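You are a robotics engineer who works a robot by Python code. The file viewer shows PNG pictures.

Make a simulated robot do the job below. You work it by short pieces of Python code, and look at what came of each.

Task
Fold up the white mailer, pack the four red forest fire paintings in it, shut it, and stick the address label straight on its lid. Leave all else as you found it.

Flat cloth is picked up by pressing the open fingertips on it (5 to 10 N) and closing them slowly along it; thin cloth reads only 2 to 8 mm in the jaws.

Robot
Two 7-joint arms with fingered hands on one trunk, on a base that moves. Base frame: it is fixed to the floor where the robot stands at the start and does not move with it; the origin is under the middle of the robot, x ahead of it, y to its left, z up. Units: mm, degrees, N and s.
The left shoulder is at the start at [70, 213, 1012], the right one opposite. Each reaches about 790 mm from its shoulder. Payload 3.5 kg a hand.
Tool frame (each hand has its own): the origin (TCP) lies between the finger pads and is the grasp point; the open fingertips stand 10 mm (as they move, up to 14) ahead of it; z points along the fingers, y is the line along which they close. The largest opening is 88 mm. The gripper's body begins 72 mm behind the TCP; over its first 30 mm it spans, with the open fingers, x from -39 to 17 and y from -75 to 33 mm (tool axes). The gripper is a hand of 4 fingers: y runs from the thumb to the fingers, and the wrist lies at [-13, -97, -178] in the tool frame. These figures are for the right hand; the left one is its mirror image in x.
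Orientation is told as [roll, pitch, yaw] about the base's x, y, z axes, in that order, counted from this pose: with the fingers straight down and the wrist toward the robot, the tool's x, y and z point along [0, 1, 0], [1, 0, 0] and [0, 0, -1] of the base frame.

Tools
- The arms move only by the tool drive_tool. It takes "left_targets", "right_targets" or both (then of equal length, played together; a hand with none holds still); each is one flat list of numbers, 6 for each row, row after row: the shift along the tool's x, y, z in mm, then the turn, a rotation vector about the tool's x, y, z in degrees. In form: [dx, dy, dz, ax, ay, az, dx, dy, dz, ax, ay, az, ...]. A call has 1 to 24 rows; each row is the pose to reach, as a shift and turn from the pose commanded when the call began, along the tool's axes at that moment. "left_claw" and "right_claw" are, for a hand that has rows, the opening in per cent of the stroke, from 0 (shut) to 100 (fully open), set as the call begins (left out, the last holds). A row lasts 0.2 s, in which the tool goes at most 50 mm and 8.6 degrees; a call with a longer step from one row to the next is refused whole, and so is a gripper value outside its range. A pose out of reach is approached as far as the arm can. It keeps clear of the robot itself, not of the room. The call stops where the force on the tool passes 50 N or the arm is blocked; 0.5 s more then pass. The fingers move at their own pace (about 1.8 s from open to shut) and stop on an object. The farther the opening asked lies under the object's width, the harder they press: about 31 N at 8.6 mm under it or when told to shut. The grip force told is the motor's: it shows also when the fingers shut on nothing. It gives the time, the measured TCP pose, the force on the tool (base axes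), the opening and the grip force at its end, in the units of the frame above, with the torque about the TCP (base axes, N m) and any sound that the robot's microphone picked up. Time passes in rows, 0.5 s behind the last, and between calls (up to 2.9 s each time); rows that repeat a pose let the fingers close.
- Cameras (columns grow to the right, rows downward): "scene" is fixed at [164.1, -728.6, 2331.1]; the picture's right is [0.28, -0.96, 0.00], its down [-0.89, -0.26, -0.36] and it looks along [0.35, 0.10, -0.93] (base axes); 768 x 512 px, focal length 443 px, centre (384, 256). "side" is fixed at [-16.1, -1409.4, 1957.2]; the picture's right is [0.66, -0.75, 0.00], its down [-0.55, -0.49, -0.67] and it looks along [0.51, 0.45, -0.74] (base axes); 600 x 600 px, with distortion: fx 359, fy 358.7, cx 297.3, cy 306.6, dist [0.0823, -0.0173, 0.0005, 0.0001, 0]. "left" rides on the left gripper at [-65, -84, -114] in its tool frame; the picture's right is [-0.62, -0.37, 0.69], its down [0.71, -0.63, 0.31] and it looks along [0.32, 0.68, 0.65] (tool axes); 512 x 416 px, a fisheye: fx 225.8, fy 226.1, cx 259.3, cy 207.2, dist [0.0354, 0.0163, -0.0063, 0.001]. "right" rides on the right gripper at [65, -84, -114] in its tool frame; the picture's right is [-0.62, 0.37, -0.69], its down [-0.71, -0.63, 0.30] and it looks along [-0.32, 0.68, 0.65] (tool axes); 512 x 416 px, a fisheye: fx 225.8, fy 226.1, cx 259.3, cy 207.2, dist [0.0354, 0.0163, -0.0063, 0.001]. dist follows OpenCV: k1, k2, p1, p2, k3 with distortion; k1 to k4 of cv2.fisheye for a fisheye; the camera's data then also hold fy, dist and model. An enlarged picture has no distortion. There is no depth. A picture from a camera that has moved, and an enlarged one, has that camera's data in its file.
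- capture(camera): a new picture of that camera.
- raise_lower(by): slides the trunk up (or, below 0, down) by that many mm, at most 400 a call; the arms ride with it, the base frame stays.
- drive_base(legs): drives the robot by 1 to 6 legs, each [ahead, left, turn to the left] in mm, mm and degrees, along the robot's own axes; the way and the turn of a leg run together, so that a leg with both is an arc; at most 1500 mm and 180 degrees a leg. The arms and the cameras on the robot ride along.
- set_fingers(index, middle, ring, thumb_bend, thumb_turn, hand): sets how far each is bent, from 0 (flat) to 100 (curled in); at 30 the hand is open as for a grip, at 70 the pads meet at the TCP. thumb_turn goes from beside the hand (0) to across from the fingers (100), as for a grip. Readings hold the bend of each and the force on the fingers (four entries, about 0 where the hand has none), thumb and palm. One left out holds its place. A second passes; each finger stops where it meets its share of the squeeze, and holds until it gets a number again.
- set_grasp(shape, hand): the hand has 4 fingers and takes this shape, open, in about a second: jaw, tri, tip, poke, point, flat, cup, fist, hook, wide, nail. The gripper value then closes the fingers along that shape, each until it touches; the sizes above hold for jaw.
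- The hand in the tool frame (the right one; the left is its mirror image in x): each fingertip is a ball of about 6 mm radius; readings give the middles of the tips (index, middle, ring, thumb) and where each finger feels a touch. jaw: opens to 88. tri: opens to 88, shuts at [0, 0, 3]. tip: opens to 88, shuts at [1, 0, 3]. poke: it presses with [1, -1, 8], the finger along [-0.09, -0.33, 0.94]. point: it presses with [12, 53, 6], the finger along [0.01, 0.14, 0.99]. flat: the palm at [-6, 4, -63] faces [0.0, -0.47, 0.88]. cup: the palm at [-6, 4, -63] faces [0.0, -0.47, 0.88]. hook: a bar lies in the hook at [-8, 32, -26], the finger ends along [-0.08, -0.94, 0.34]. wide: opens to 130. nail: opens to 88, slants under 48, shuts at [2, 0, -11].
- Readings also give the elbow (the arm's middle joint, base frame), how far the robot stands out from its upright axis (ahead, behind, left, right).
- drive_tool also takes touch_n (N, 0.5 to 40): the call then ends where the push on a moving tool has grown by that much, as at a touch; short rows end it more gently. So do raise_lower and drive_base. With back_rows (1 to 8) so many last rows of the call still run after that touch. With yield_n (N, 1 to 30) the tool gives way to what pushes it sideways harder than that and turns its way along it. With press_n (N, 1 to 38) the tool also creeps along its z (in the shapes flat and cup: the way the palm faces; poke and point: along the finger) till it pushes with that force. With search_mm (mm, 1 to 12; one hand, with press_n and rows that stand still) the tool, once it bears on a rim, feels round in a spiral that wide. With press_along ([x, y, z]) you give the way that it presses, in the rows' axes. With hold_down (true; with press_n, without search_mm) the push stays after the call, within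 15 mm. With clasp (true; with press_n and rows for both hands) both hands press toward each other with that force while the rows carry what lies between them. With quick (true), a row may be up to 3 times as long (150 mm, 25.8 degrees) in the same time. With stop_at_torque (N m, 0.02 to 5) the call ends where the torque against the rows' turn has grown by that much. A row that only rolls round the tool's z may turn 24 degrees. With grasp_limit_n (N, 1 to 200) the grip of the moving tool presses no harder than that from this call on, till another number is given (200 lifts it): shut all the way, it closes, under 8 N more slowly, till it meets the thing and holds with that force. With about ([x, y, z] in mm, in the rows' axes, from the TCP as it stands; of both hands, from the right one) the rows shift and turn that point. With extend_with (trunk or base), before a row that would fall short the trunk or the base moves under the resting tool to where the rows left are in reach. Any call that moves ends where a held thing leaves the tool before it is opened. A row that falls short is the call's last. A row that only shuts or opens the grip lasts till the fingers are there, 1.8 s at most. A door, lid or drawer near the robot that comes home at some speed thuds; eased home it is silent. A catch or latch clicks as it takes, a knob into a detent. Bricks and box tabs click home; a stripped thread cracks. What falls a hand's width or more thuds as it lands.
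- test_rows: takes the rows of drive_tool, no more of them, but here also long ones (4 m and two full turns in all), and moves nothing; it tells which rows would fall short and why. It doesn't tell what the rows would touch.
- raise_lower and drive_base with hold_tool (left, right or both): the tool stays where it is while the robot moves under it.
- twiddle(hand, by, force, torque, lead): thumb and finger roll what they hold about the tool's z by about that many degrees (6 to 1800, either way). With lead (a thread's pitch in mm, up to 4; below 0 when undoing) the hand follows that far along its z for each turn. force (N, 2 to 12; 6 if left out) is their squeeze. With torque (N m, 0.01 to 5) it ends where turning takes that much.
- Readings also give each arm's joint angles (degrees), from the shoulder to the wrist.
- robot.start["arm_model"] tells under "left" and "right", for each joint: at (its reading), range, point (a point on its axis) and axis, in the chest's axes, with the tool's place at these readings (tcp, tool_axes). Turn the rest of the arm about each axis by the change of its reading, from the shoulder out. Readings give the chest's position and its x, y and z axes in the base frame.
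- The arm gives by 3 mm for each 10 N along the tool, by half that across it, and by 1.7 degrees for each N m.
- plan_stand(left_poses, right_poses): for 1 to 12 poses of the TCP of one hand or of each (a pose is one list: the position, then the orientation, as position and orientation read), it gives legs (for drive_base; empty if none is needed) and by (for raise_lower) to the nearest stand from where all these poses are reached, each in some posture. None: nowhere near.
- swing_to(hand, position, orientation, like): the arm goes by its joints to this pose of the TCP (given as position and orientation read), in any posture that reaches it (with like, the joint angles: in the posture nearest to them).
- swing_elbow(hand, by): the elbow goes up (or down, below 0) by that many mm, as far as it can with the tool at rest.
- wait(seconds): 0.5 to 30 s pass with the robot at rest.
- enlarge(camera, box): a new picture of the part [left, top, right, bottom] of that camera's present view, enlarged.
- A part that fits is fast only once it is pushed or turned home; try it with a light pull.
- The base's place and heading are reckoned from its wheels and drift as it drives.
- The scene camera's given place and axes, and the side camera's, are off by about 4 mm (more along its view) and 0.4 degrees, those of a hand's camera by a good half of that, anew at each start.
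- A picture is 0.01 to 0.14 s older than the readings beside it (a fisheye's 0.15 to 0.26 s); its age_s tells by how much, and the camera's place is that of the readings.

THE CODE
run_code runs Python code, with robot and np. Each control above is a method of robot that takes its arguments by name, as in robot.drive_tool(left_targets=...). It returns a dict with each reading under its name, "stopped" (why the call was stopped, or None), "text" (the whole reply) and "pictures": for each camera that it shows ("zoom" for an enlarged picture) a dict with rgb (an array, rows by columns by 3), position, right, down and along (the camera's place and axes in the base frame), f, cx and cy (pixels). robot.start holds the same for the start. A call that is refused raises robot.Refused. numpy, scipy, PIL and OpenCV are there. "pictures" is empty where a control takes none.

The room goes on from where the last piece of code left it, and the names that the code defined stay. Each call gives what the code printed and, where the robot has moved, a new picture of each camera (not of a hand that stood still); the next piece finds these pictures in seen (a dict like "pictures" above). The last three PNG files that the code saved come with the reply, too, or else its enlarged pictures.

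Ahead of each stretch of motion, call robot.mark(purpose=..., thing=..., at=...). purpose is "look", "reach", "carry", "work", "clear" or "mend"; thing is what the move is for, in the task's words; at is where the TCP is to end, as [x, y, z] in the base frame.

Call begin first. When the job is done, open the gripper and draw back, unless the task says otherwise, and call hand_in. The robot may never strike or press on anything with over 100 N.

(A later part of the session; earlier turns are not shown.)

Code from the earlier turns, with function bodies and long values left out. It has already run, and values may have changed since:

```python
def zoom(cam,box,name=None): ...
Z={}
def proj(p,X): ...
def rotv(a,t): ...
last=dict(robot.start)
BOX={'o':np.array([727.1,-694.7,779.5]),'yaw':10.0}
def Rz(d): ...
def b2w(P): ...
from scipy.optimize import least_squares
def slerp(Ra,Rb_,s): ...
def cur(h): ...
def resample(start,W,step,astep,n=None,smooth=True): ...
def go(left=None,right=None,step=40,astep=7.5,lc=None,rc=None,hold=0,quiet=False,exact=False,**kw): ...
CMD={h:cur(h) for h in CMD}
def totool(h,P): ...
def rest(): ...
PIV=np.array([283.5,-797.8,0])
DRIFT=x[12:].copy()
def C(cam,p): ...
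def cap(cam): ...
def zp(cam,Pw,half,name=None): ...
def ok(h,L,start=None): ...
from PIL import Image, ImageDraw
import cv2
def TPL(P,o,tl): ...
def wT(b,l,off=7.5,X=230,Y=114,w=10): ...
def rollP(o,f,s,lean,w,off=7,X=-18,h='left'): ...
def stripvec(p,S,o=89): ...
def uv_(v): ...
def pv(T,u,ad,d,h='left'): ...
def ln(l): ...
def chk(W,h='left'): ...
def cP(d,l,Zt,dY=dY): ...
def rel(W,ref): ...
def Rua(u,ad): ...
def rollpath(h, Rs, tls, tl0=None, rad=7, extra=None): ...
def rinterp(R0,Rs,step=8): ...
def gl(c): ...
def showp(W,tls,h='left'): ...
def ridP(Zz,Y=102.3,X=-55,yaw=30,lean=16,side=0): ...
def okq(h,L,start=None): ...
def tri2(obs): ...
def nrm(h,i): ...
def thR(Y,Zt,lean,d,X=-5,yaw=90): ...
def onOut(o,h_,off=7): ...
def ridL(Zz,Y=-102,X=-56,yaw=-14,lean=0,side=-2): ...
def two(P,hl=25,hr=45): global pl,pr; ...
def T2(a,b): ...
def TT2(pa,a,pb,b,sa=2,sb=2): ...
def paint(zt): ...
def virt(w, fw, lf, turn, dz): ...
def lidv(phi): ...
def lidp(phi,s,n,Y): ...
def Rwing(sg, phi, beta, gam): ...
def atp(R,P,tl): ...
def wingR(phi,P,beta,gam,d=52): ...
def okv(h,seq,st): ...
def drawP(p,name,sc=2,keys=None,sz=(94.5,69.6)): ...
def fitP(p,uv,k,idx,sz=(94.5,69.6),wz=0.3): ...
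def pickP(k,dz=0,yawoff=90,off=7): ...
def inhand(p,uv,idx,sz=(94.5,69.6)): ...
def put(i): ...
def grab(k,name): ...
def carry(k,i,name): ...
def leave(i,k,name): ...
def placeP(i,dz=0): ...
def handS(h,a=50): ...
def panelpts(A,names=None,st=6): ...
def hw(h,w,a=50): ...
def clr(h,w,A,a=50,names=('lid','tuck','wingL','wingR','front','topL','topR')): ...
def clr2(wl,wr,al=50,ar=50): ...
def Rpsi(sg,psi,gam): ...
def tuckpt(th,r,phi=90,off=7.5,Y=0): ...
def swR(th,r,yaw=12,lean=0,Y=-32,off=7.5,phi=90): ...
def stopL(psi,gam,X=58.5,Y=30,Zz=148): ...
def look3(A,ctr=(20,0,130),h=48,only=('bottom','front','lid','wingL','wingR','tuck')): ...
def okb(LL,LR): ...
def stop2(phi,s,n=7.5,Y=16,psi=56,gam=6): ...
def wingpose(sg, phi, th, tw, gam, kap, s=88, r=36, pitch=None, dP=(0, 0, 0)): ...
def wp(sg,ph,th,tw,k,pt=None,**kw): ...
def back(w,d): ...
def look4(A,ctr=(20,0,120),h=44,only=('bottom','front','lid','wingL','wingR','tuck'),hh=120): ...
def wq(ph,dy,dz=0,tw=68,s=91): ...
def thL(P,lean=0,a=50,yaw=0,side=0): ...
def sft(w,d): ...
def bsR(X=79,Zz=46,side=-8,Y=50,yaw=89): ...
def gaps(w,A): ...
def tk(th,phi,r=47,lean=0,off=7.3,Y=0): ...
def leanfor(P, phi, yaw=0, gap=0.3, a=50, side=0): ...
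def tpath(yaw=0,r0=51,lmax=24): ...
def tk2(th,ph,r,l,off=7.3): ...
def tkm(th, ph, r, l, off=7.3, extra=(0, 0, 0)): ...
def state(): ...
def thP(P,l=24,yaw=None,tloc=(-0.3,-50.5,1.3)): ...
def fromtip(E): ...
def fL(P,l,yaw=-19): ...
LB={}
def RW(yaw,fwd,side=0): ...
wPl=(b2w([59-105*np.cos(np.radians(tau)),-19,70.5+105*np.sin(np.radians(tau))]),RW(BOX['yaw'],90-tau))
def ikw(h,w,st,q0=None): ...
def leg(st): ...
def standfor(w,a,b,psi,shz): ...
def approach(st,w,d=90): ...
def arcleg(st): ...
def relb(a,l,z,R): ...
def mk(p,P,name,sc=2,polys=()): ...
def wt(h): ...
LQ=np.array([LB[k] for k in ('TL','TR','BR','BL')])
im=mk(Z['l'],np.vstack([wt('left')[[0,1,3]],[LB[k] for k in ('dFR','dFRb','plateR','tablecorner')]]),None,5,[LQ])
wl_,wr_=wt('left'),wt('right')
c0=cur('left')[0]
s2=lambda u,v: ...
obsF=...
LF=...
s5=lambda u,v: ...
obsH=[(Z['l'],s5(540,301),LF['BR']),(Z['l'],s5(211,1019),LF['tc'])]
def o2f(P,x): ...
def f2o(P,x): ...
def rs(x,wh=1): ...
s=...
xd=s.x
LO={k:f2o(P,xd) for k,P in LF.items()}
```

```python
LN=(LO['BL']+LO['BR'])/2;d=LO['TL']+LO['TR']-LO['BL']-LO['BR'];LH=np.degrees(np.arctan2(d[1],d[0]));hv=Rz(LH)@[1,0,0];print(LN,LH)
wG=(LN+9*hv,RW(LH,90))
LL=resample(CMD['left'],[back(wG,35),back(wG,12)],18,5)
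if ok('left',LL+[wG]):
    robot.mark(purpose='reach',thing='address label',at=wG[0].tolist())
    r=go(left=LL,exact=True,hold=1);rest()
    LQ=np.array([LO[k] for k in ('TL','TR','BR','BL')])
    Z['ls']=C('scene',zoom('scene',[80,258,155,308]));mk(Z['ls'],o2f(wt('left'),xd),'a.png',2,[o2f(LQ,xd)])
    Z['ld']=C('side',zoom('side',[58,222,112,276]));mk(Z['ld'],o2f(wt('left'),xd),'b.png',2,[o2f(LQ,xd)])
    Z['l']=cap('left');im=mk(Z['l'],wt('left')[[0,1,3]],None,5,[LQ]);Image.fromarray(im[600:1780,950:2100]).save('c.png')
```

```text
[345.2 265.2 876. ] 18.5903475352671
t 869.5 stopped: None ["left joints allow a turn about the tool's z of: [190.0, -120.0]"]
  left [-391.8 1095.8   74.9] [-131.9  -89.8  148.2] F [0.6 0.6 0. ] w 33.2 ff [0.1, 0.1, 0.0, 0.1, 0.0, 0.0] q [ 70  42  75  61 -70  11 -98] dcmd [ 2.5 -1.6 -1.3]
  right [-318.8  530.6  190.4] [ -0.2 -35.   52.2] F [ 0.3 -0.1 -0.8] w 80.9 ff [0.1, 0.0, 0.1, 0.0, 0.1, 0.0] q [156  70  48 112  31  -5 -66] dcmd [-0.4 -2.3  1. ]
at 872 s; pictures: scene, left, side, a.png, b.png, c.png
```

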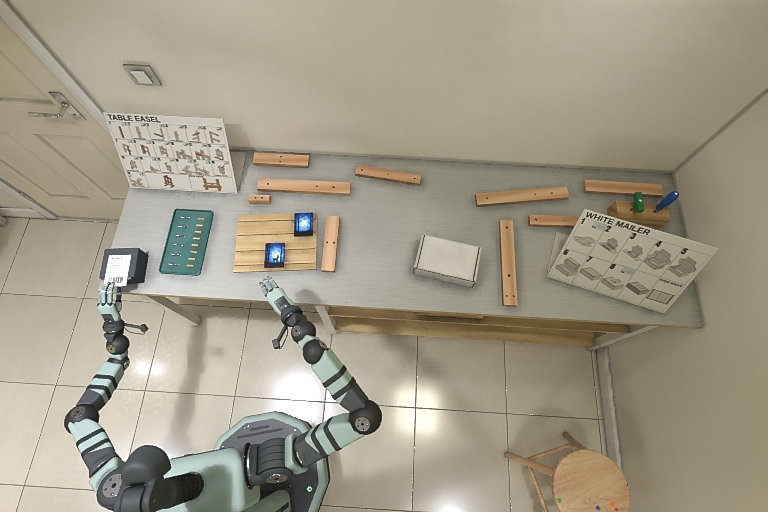

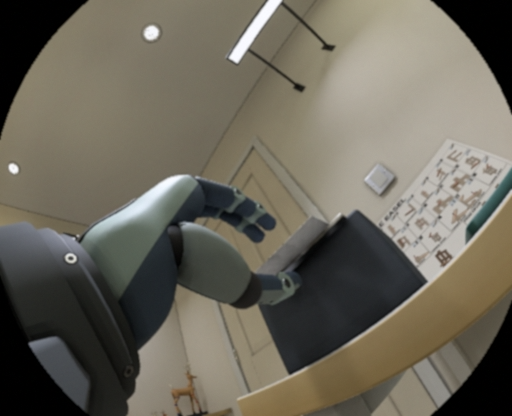

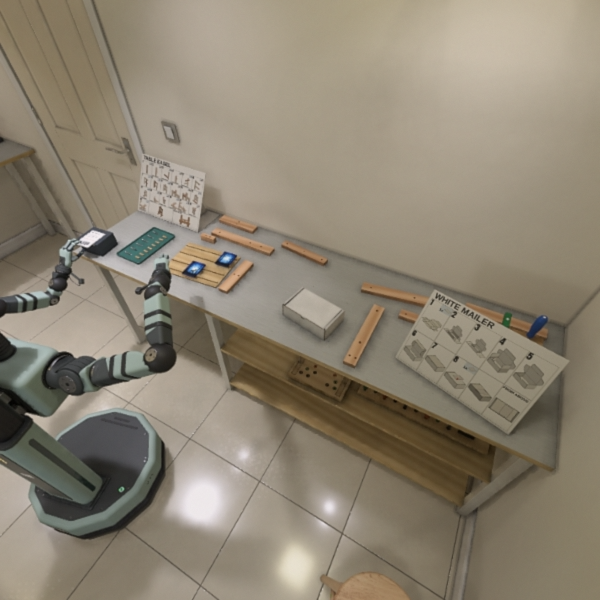

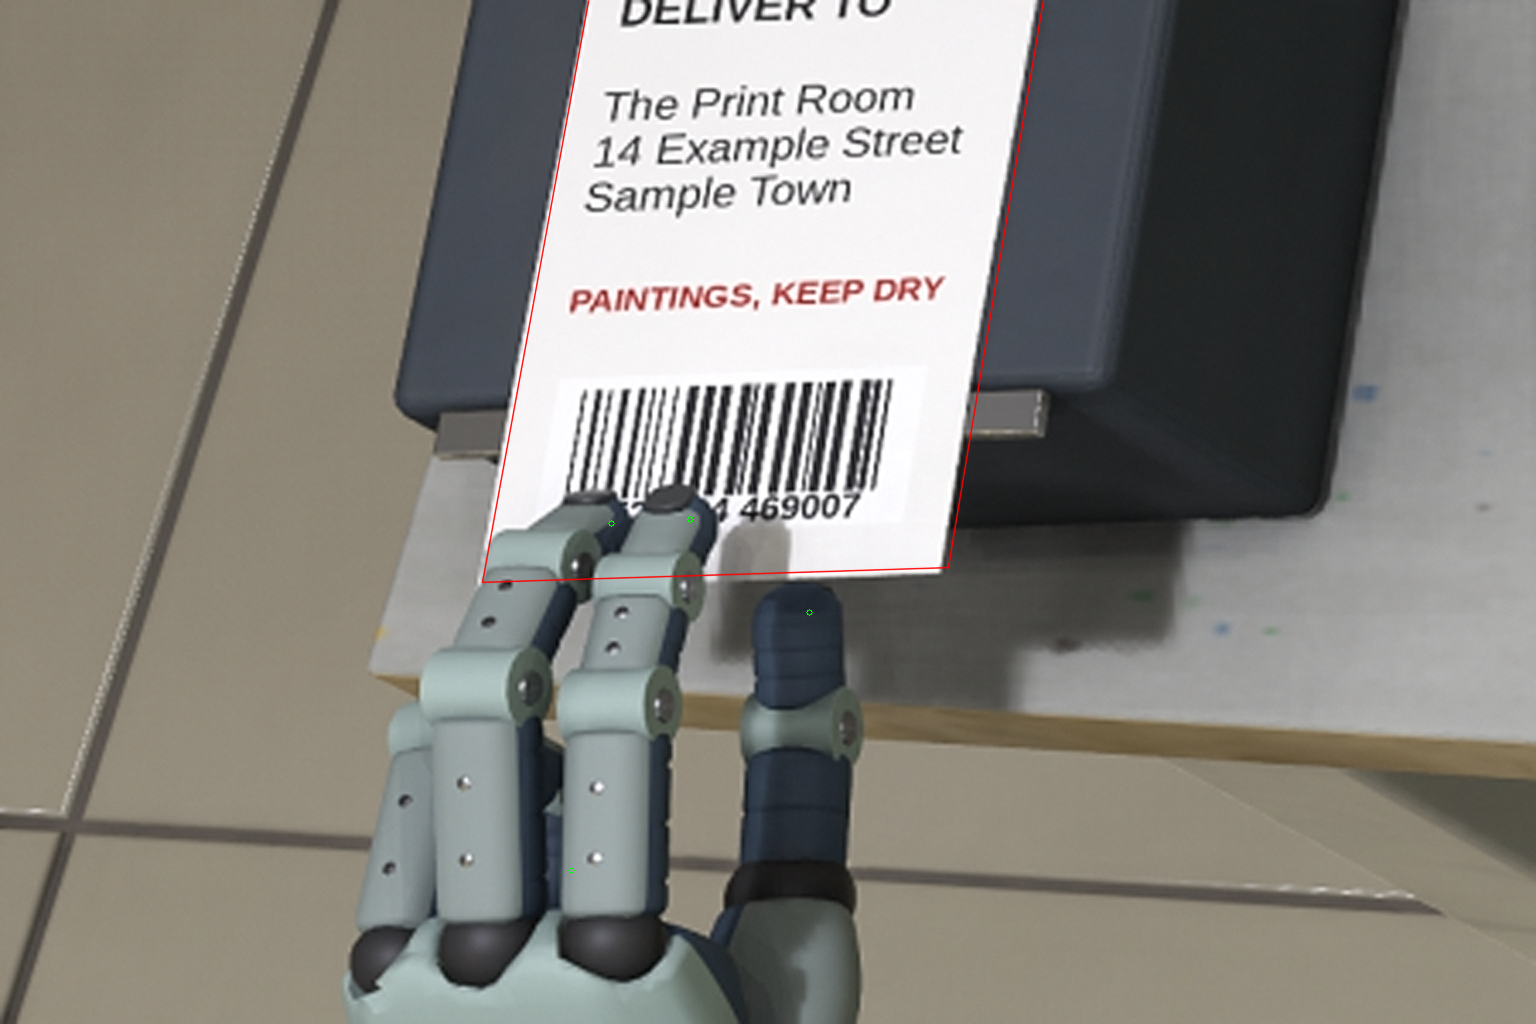

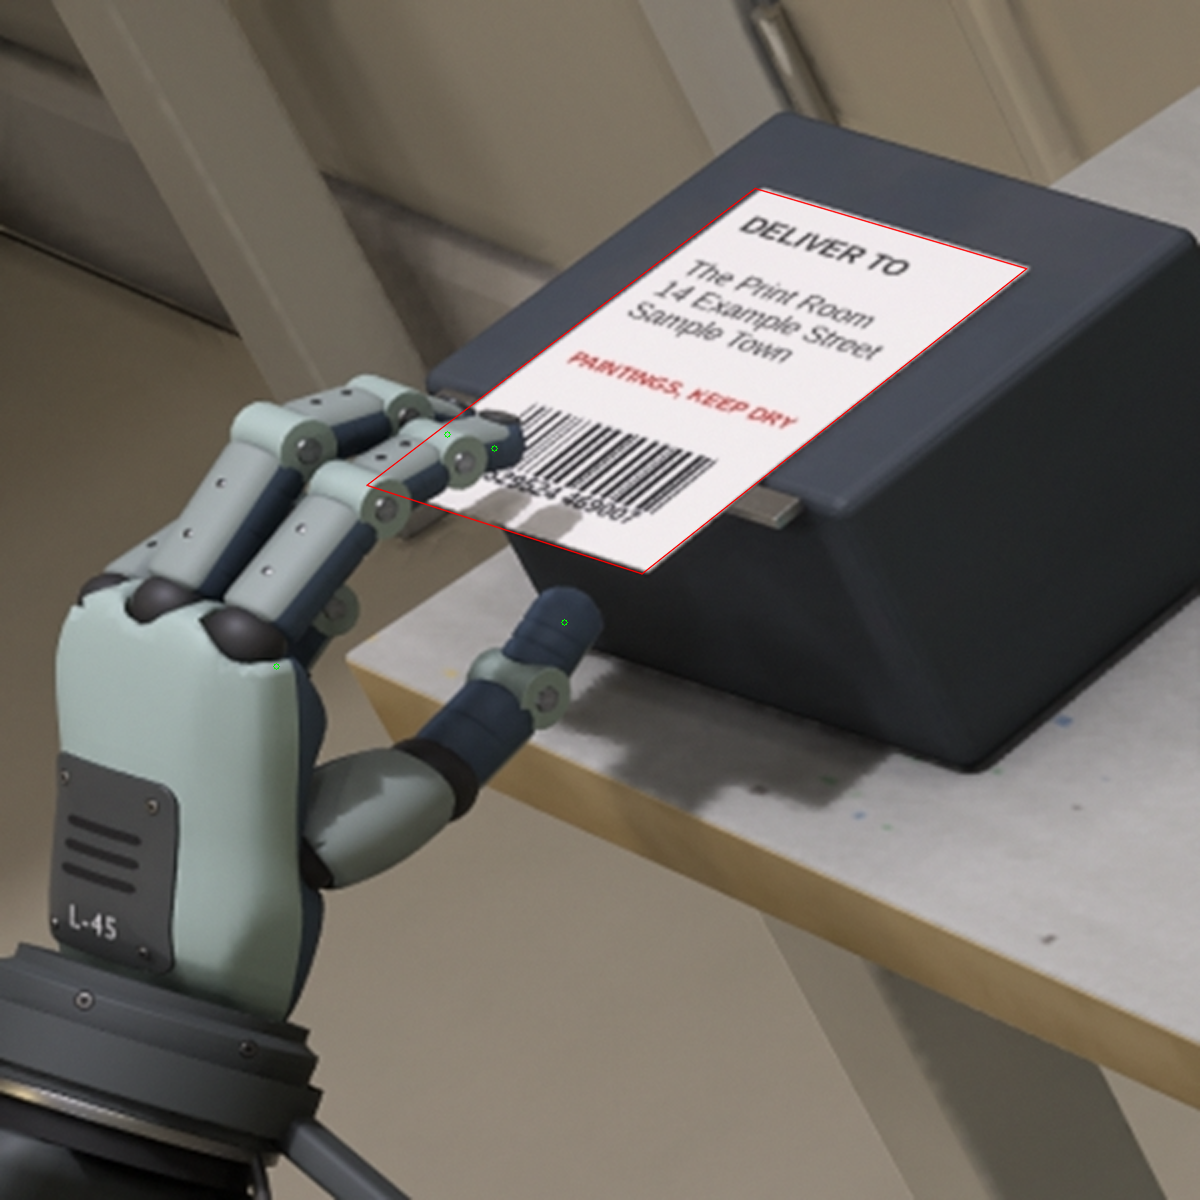

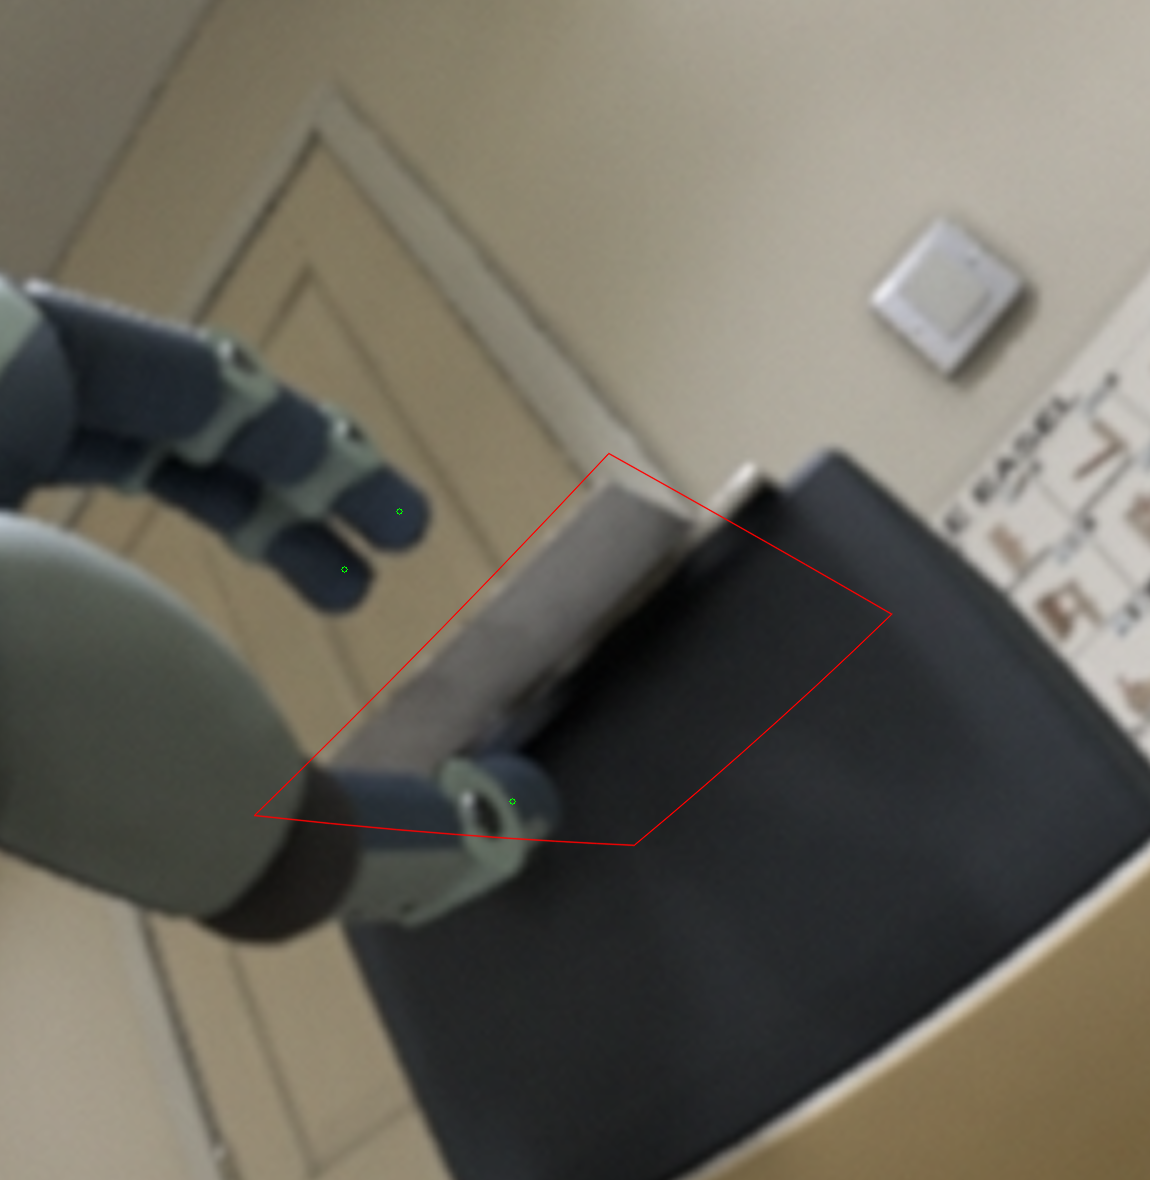

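```python
p1,uv1,_=obsH[0];p2=Z['l'];uv2=np.array([(612+950+.5)/5-.5,(480+600+.5)/5-.5])
wl_=wt('left')
oF=[(Z['ls'],s2(676,521),wl_[0]),(Z['ls'],s2(594,524),wl_[1]),(Z['ls'],s2(798,622),wl_[3]),(Z['ld'],s2(495,441),wl_[0]),(Z['ld'],s2(565,619),wl_[3])]
oB=[(Z['ls'],s2(943,573)),(Z['ld'],s2(647,574))]
def rs2(v):
    x=np.r_[v[:3],xd[3]];B=v[3:]
    o=[(proj(p,o2f(P,x))[0]-uv)*np.linalg.norm(P-p['position'])/p['f'] for p,uv,P in oF]
    o+=[(proj(p,o2f(B,x))[0]-uv)*np.linalg.norm(B-p['position'])/p['f'] for p,uv in oB]
    o+=[w*(proj(p,B)[0]-uv)*np.linalg.norm(B-p['position'])/p['f'] for p,uv,w in ((p1,uv1,0.7),(p2,uv2,1.5))]
    return np.concatenate(o)
s=least_squares(rs2,np.r_[xd[:3],LO['BR']]);print(s.x.round(1),s.fun.round(1));print('BR in tool',totool('left',s.x[3:]),totool('left',LO['BR']))
dB=s.x[3:]-LO['BR'];print(dB)
```

```text
[ 18.3  -3.7  -5.3 357.5 230.  873.2] [ 1.  -0.5  1.5 -0.2  0.5 -2.1 -1.3  1.  -1.5  0.1 -0.3 -1.2 -1.5  0.9  0.2  0.5  0.9 -0.5]
BR in tool [-36.3  -1.2   2.2] [-37.6   1.7   1.3]
[ 0.5  1.5 -2.9]
at 872 s; pictures: none, as the robot has not moved
```

```python
for k in LO: LO[k]=LO[k]+dB
xd=np.r_[s.x[:3],xd[3]]
LN=(LO['BL']+LO['BR'])/2;wG=(LN+9*hv,RW(LH,90))
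LL=resample(CMD['left'],[wG],5,5)
if ok('left',LL):
    r=go(left=LL,exact=True,quiet=True)
    r=go(left=[wG],exact=True,lc=0,grasp_limit_n=12)
    print(last['left_fingertips'],last['left_touch'],last['left_grip force'] if 'left_grip force' in last else [k for k in last if 'grip' in k],totool('left',LN))
    LQ=np.array([LO[k] for k in ('TL','TR','BR','BL')])
    Z['ld']=C('side',zoom('side',[58,222,112,276]));mk(Z['ld'],o2f(wt('left'),xd),'b.png',2,[o2f(LQ,xd)])
    Z['l']=cap('left');im=mk(Z['l'],wt('left')[[0,1,3]],None,5,[LQ]);Image.fromarray(im[600:1780,950:2100]).save('c.png')
```

```text
t 877.6 stopped: None ["left joints allow a turn about the tool's z of: [190.0, -120.0]"]
  left [-382.5 1101.    76.8] [-139.9  -89.7  156.1] F [ 0.5 -0.6  2.7] w 0.1 ff [4.1, 1.3, 0.0, 0.0, 0.9, 0.0] q [ 70  40  76  56 -69  10 -95] dcmd [-0.2 -1.4  3.5]
  right [-318.6  530.4  190.3] [ -0.2 -35.   52.2] F [ 0.3 -0.2 -0.3] w 80.9 ff [0.0, 0.0, 0.0, 0.1, 0.0, 0.0] q [156  70  48 112  31  -5 -66] dcmd [-0.1 -2.4  1.2]
[[-7.6, 3.2, 3.9], [6.3, 4.4, 3.8], [20.8, -5.7, -46.3], [-1.0, -6.2, 3.1]] [[-7.5, -1.4, 4.2], [7.0, -1.5, 4.1], None, [-1.5, -0.7, 3.1]] ['left_gripper_force', 'right_gripper_force'] [ 1.2 -3.5 -8.4]
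at 879 s; pictures: scene, left, side, b.png, c.png
```

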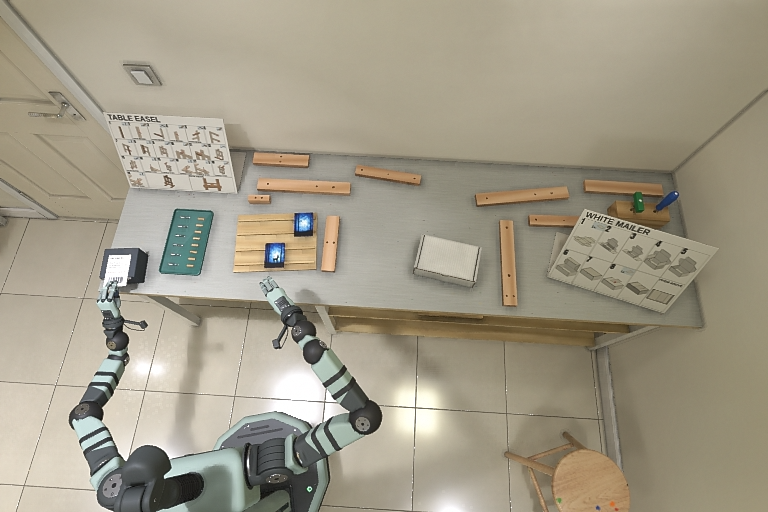

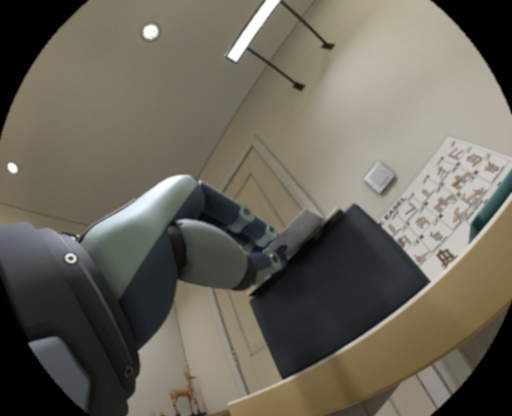

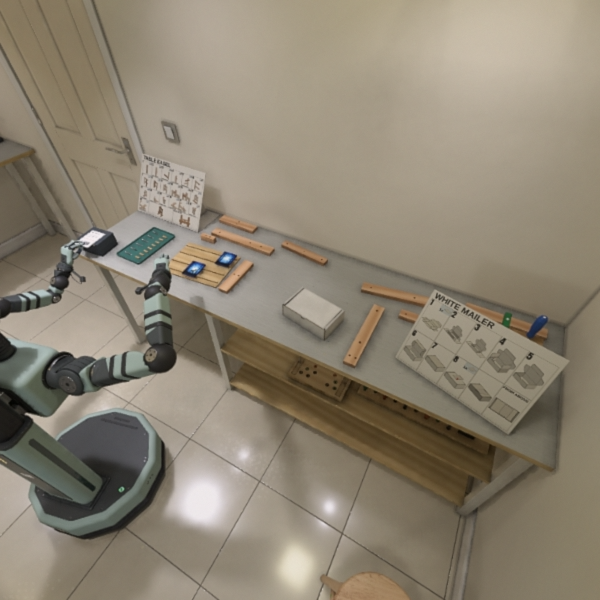

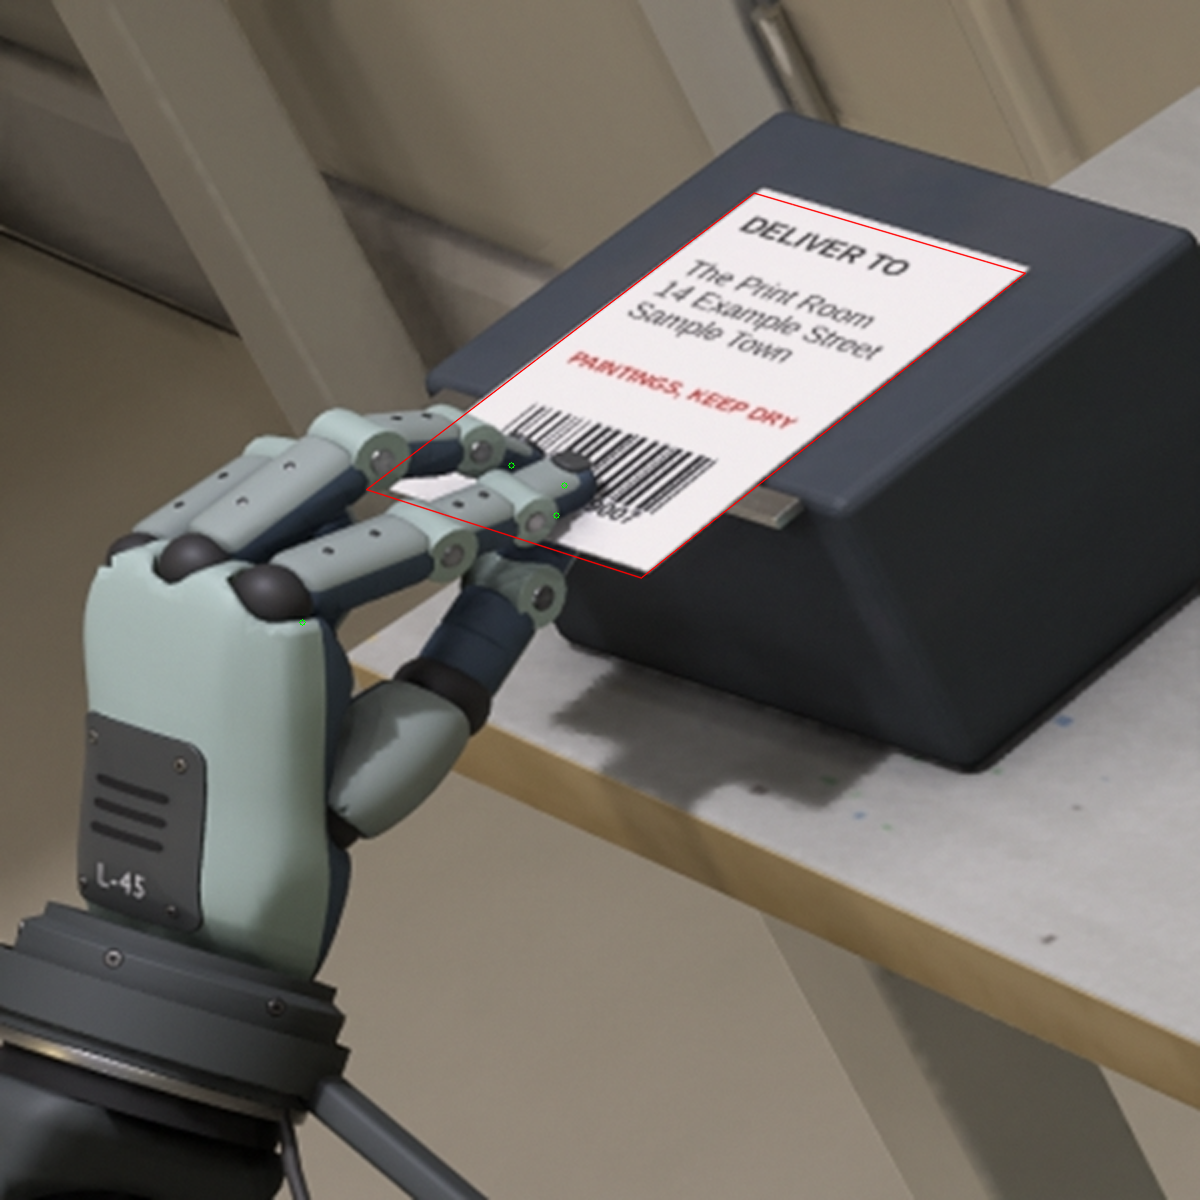

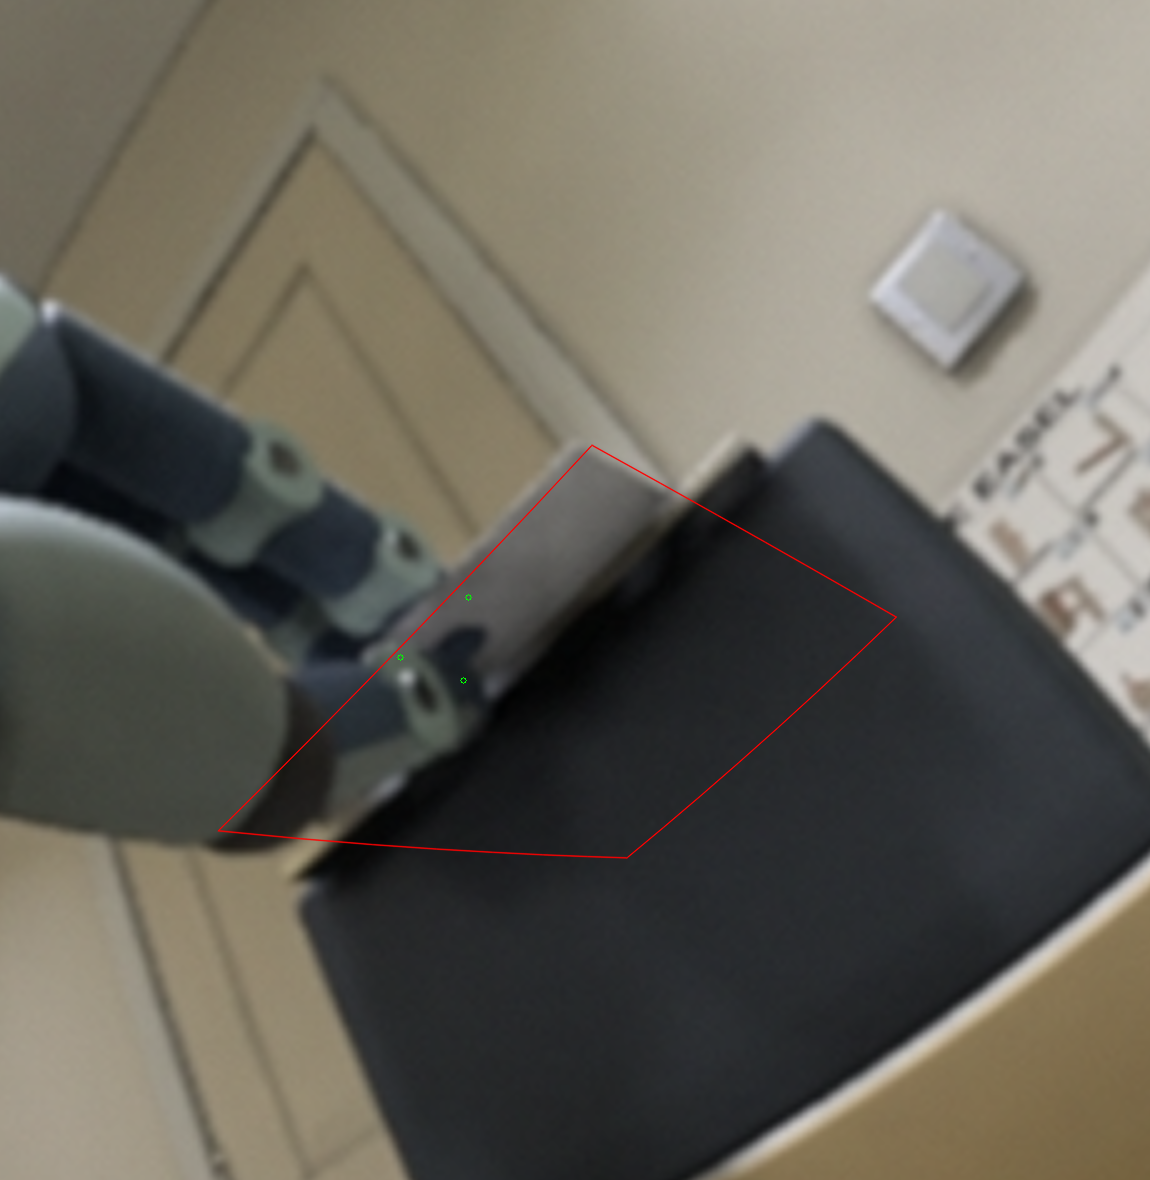

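```python
far=LN+114*hv;ax=Rz(LH)@[0,1,0]
def peel(a,up=0,bk=0):
    Q=rotv(ax,np.radians(a));return far+Q@(wG[0]-far)+[0,0,up]-bk*hv,Q@wG[1]
LL=[peel(1.5),peel(3),peel(5),peel(7,1,1),peel(9,3,3),peel(11,7,6),peel(13,13,10),peel(14,22,16)]
print(LL[-1][0]-wG[0])
if ok('left',LL):
    robot.mark(purpose='carry',thing='address label',at=wPl[0].tolist())
    r=go(left=LL,exact=True,touch_n=12,hold=1)
    print(last['left_fingertips'],last['left_touch'],last['left_gripper_force'])
    Z['ls']=C('scene',zoom('scene',[70,245,166,309]));mk(Z['ls'],o2f(wt('left'),xd),'a.png',2)
    Z['ld']=C('side',zoom('side',[52,210,122,280]));mk(Z['ld'],o2f(wt('left'),xd),'b.png',2)
    Z['l']=cap('left');mk(Z['l'],wt('left')[[0,1,3]],'l.png',2)
```

```text
[-12.2  -4.1  47.4]
t 883.8 stopped: None ["left joints allow a turn about the tool's z of: [200.0, -110.0]"]
  left [-395.9 1098.8  123.5] [ -0.1 -75.8  16.6] F [-0.4  0.3  0.6] w 0.1 ff [7.7, 5.6, 0.1, 0.1, 12.9, 0.1] q [ 87  56  72  85 -45  20 -99] dcmd [-1.3  0.2  2.8]
  right [-318.6  530.8  190.3] [ -0.2 -35.   52.2] F [-0.6  0.7 -0.8] w 80.9 ff [0.0, 0.1, 0.0, 0.1, 0.1, 0.1] q [156  70  48 112  31  -5 -66] dcmd [-0.1 -2.   1.2]
[[-9.3, -1.8, 1.9], [5.2, 3.0, 4.4], [21.5, -3.8, -56.3], [-0.3, -7.0, 2.0]] [[-8.3, -5.5, 2.1], [6.6, -0.4, 3.4], None, [-0.9, -2.5, 1.5]] 11.6
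at 887 s; pictures: scene, left, side, a.png, b.png, l.png
```

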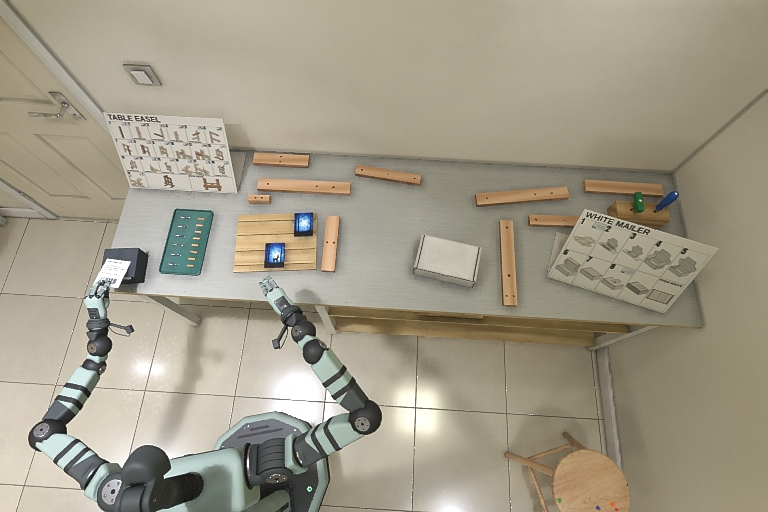

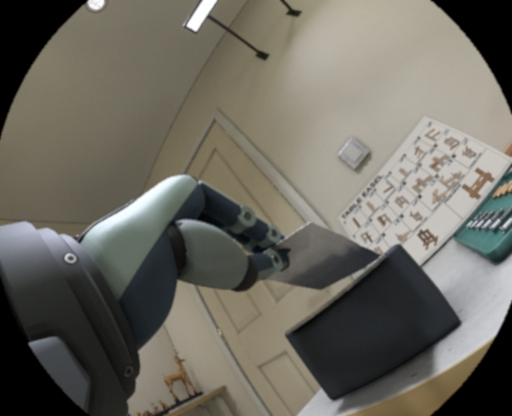

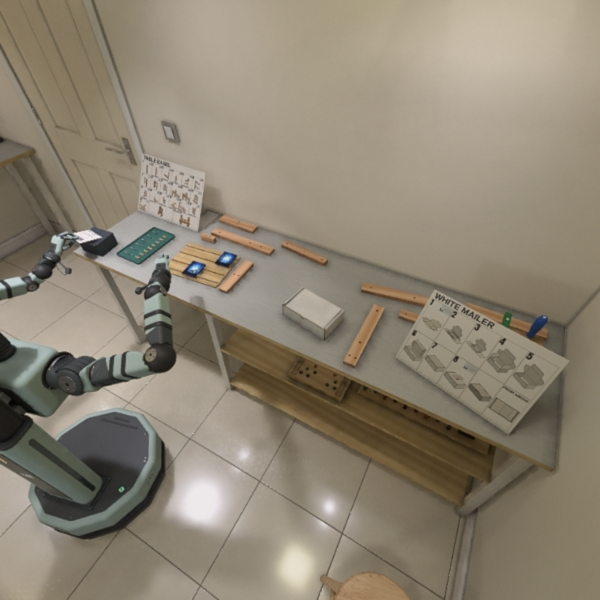

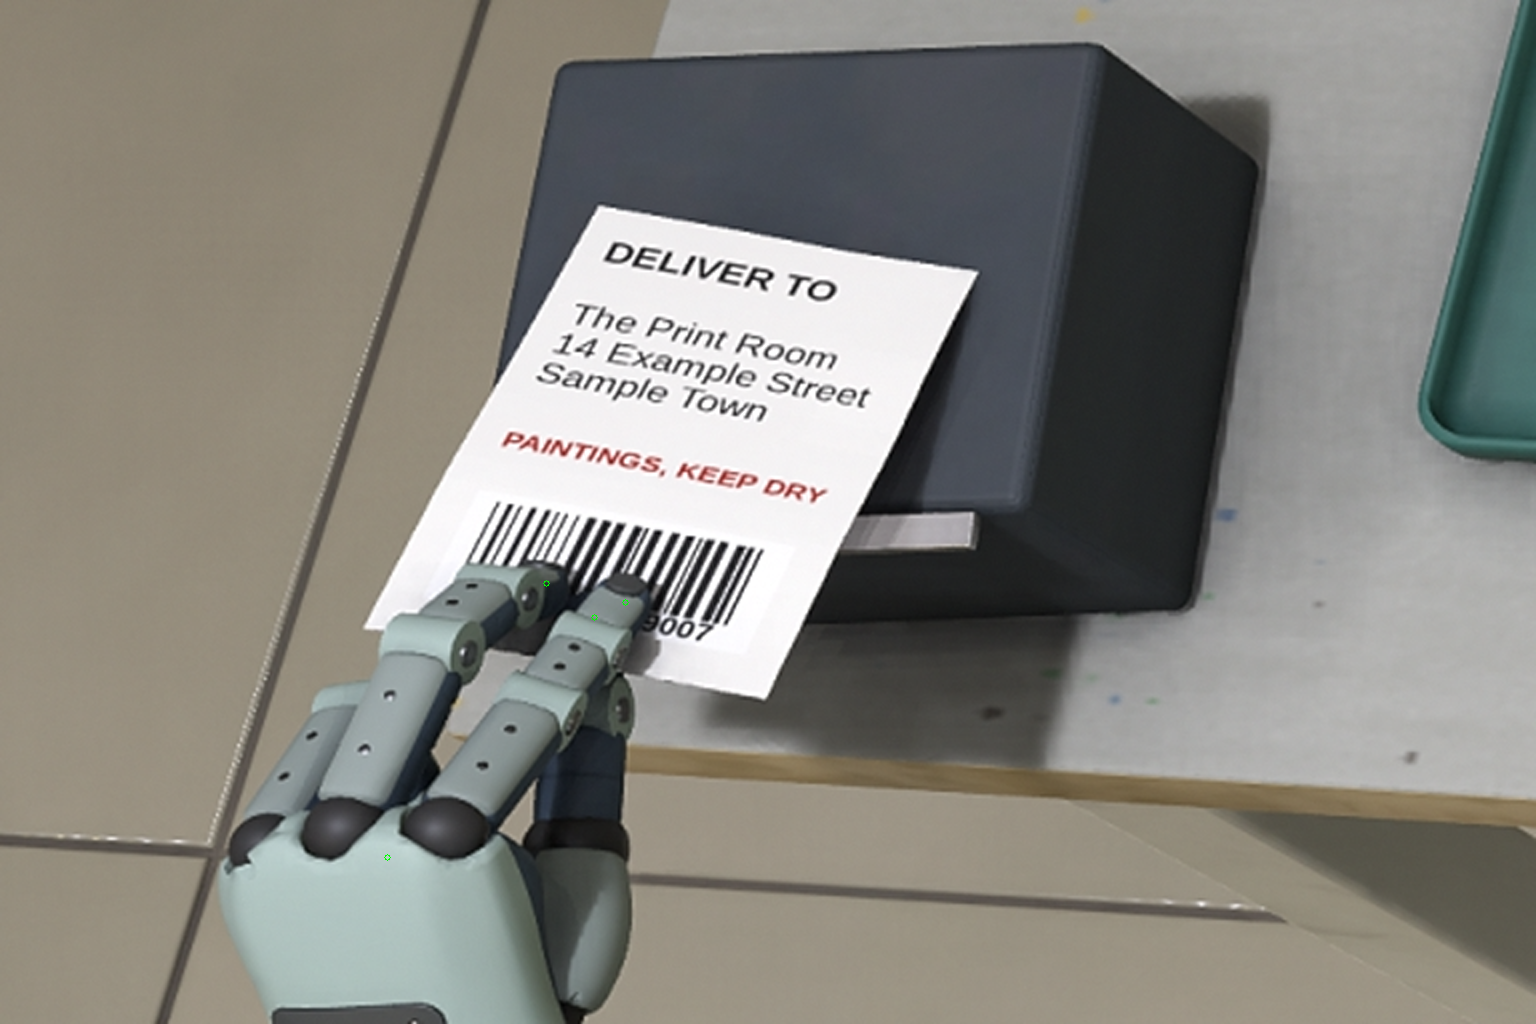

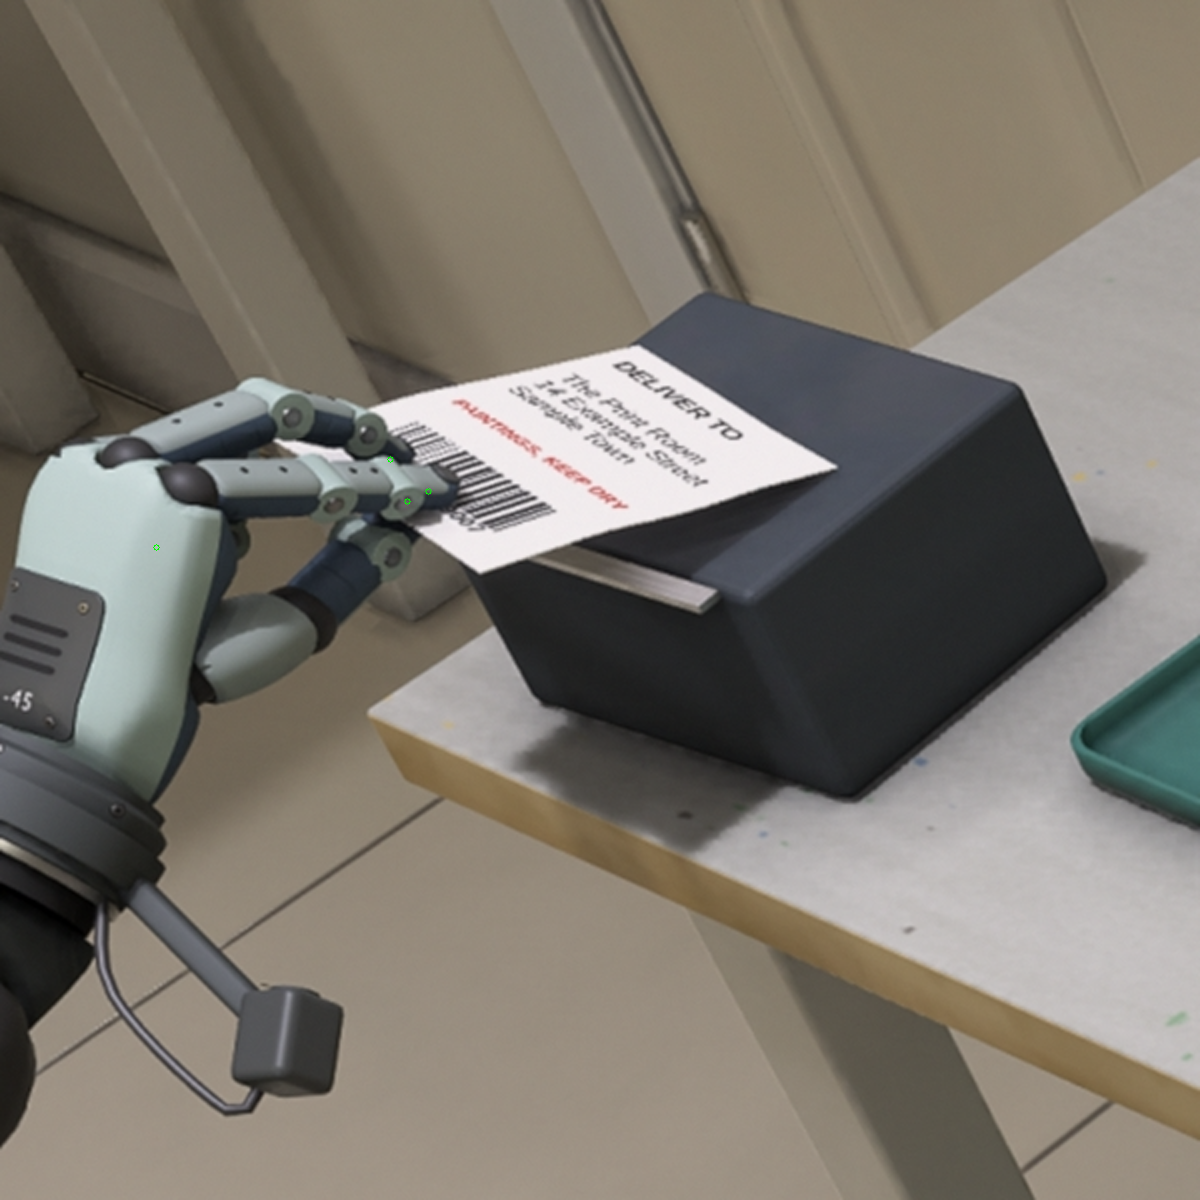

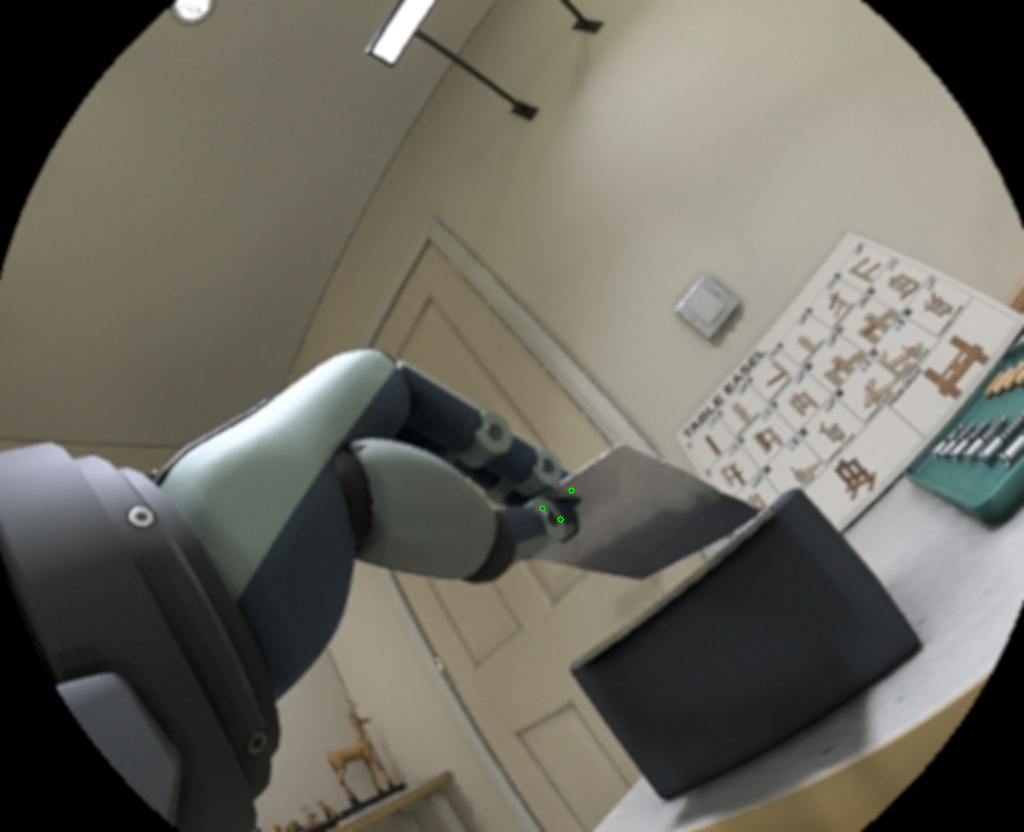

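```python
rest()
cs={'TL':((598,205),(639,345)),'TR':((979,271),(837,467)),'BR':((767,699),(480,573)),'BL':((363,628),(277,442))}
LI={}
for k,(a,b) in cs.items():
    P,e=tri2([(Z['ls'],*s2(*a)),(Z['ld'],*s2(*b))]);LI[k]=f2o(P,xd);print(k,LI[k].round(1),totool('left',LI[k]).round(1),e)
print([round(np.linalg.norm(LI[a]-LI[b]),1) for a,b in (('TL','TR'),('TR','BR'),('BR','BL'),('BL','TL'),('TL','BR'),('TR','BL'))])
Z['l']=cap('left');im=mk(Z['l'],wt('left')[[0,1,3]],None,5,[np.array(list(LI.values()))]);Image.fromarray(im[950:1600,1150:2100]).save('c.png')
```

```text
TL [429.7 329.3 889.5] [ 31.8  -7.6 110. ] [0.5, 0.5]
TR [441.3 250.1 878.5] [-47.  -21.4  98.9] [1.2, 1.2]
BR [337.  222.3 915.3] [-40.  -12.  -14.6] [2.0, 2.0]
BL [326.  303.  925.4] [40.1  1.3 -2.2] [1.4, 1.4]
[np.float64(80.8), np.float64(114.1), np.float64(82.1), np.float64(112.8), np.float64(143.9), np.float64(135.3)]
at 889 s; pictures: c.png
```

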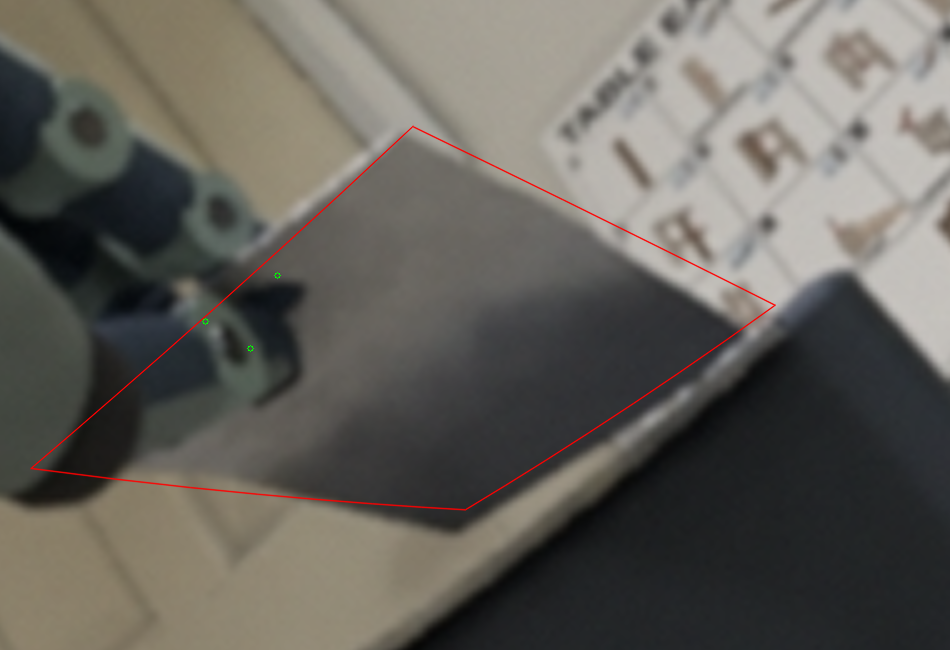

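```python
stB=(100,-950,14,0)
x0,y0,h0=last['robot x, y, heading']
def tiltR(yaw,lean,roll): return RW(yaw,lean)@rotv([0,0,1],np.radians(roll))
# which roll sign levels the label
e=totool('left',LI['BL'])-totool('left',LI['BR'])
for rl in (-12,12): print(rl,(tiltR(0,76,rl)@e).round(1))
rl=-12 if abs((tiltR(0,76,-12)@e)[2])<abs((tiltR(0,76,12)@e)[2]) else 12
Rp=tiltR(BOX['yaw']+5,80,rl)
wPl=(b2w([-45,-19,100]),Rp)
LB_=leg(stB)
carryW=virt(sft(wPl,[-35,25,75]),*LB_)
w0=CMD['left'];up=(w0[0]+[0,0,40]-15*hv,slerp(w0[1],carryW[1],0.08))
LL=resample(w0,[up,carryW],28,5)
print(len(LL),carryW[0],okq('left',LL+[virt(wPl,*LB_)]),min(clr2(w,CMD['right'],7,50) for w in LL))
if ok('left',LL+[virt(wPl,*LB_)]):
    r=go(left=LL,exact=True,hold=1);rest();print(last['left_fingertips'],last['left_elbow'])
    Z['l']=cap('left');mk(Z['l'],wt('left')[[0,1,3]],'l.png',2)
    Z['ls']=zp('scene',cur('left')[0]+50*cur('left')[1][:,2],32,'a.png');Z['ld']=zp('side',cur('left')[0]+50*cur('left')[1][:,2],32,'b.png')
```

```text
-12 [11.2 81.1 -6.5]
12 [19.2 75.6 25.8]
14 [393.2 -54.5 974.8] every row is in reach 166
t 894.4 stopped: None ["left joints allow a turn about the tool's z of: [190.0, -30.0]"]
  left [-355.4  776.9  174.3] [-49.9 -74.4  68.3] F [-0.4  0.3  0.2] w 0.1 ff [8.0, 5.7, 0.0, 0.1, 13.8, 0.1] q [  66    7  100   96  -80   40 -167] dcmd [-0.2 -0.1 -0.7]
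  right [-318.4  530.5  190.3] [ -0.2 -35.   52.2] F [ 0.5 -0.3  0.8] w 80.9 ff [0.0, 0.0, 0.0, 0.1, 0.1, 0.1] q [156  70  48 112  31  -5 -66] dcmd [ 0.1 -2.5  1.3]
[[-8.9, -1.1, 3.6], [9.4, 2.3, 2.6], [21.5, -3.8, -56.3], [-0.3, -7.0, 2.0]] [48.2, 35.6, 823.1]
at 896 s; pictures: scene, left, side, l.png, a.png, b.png
```

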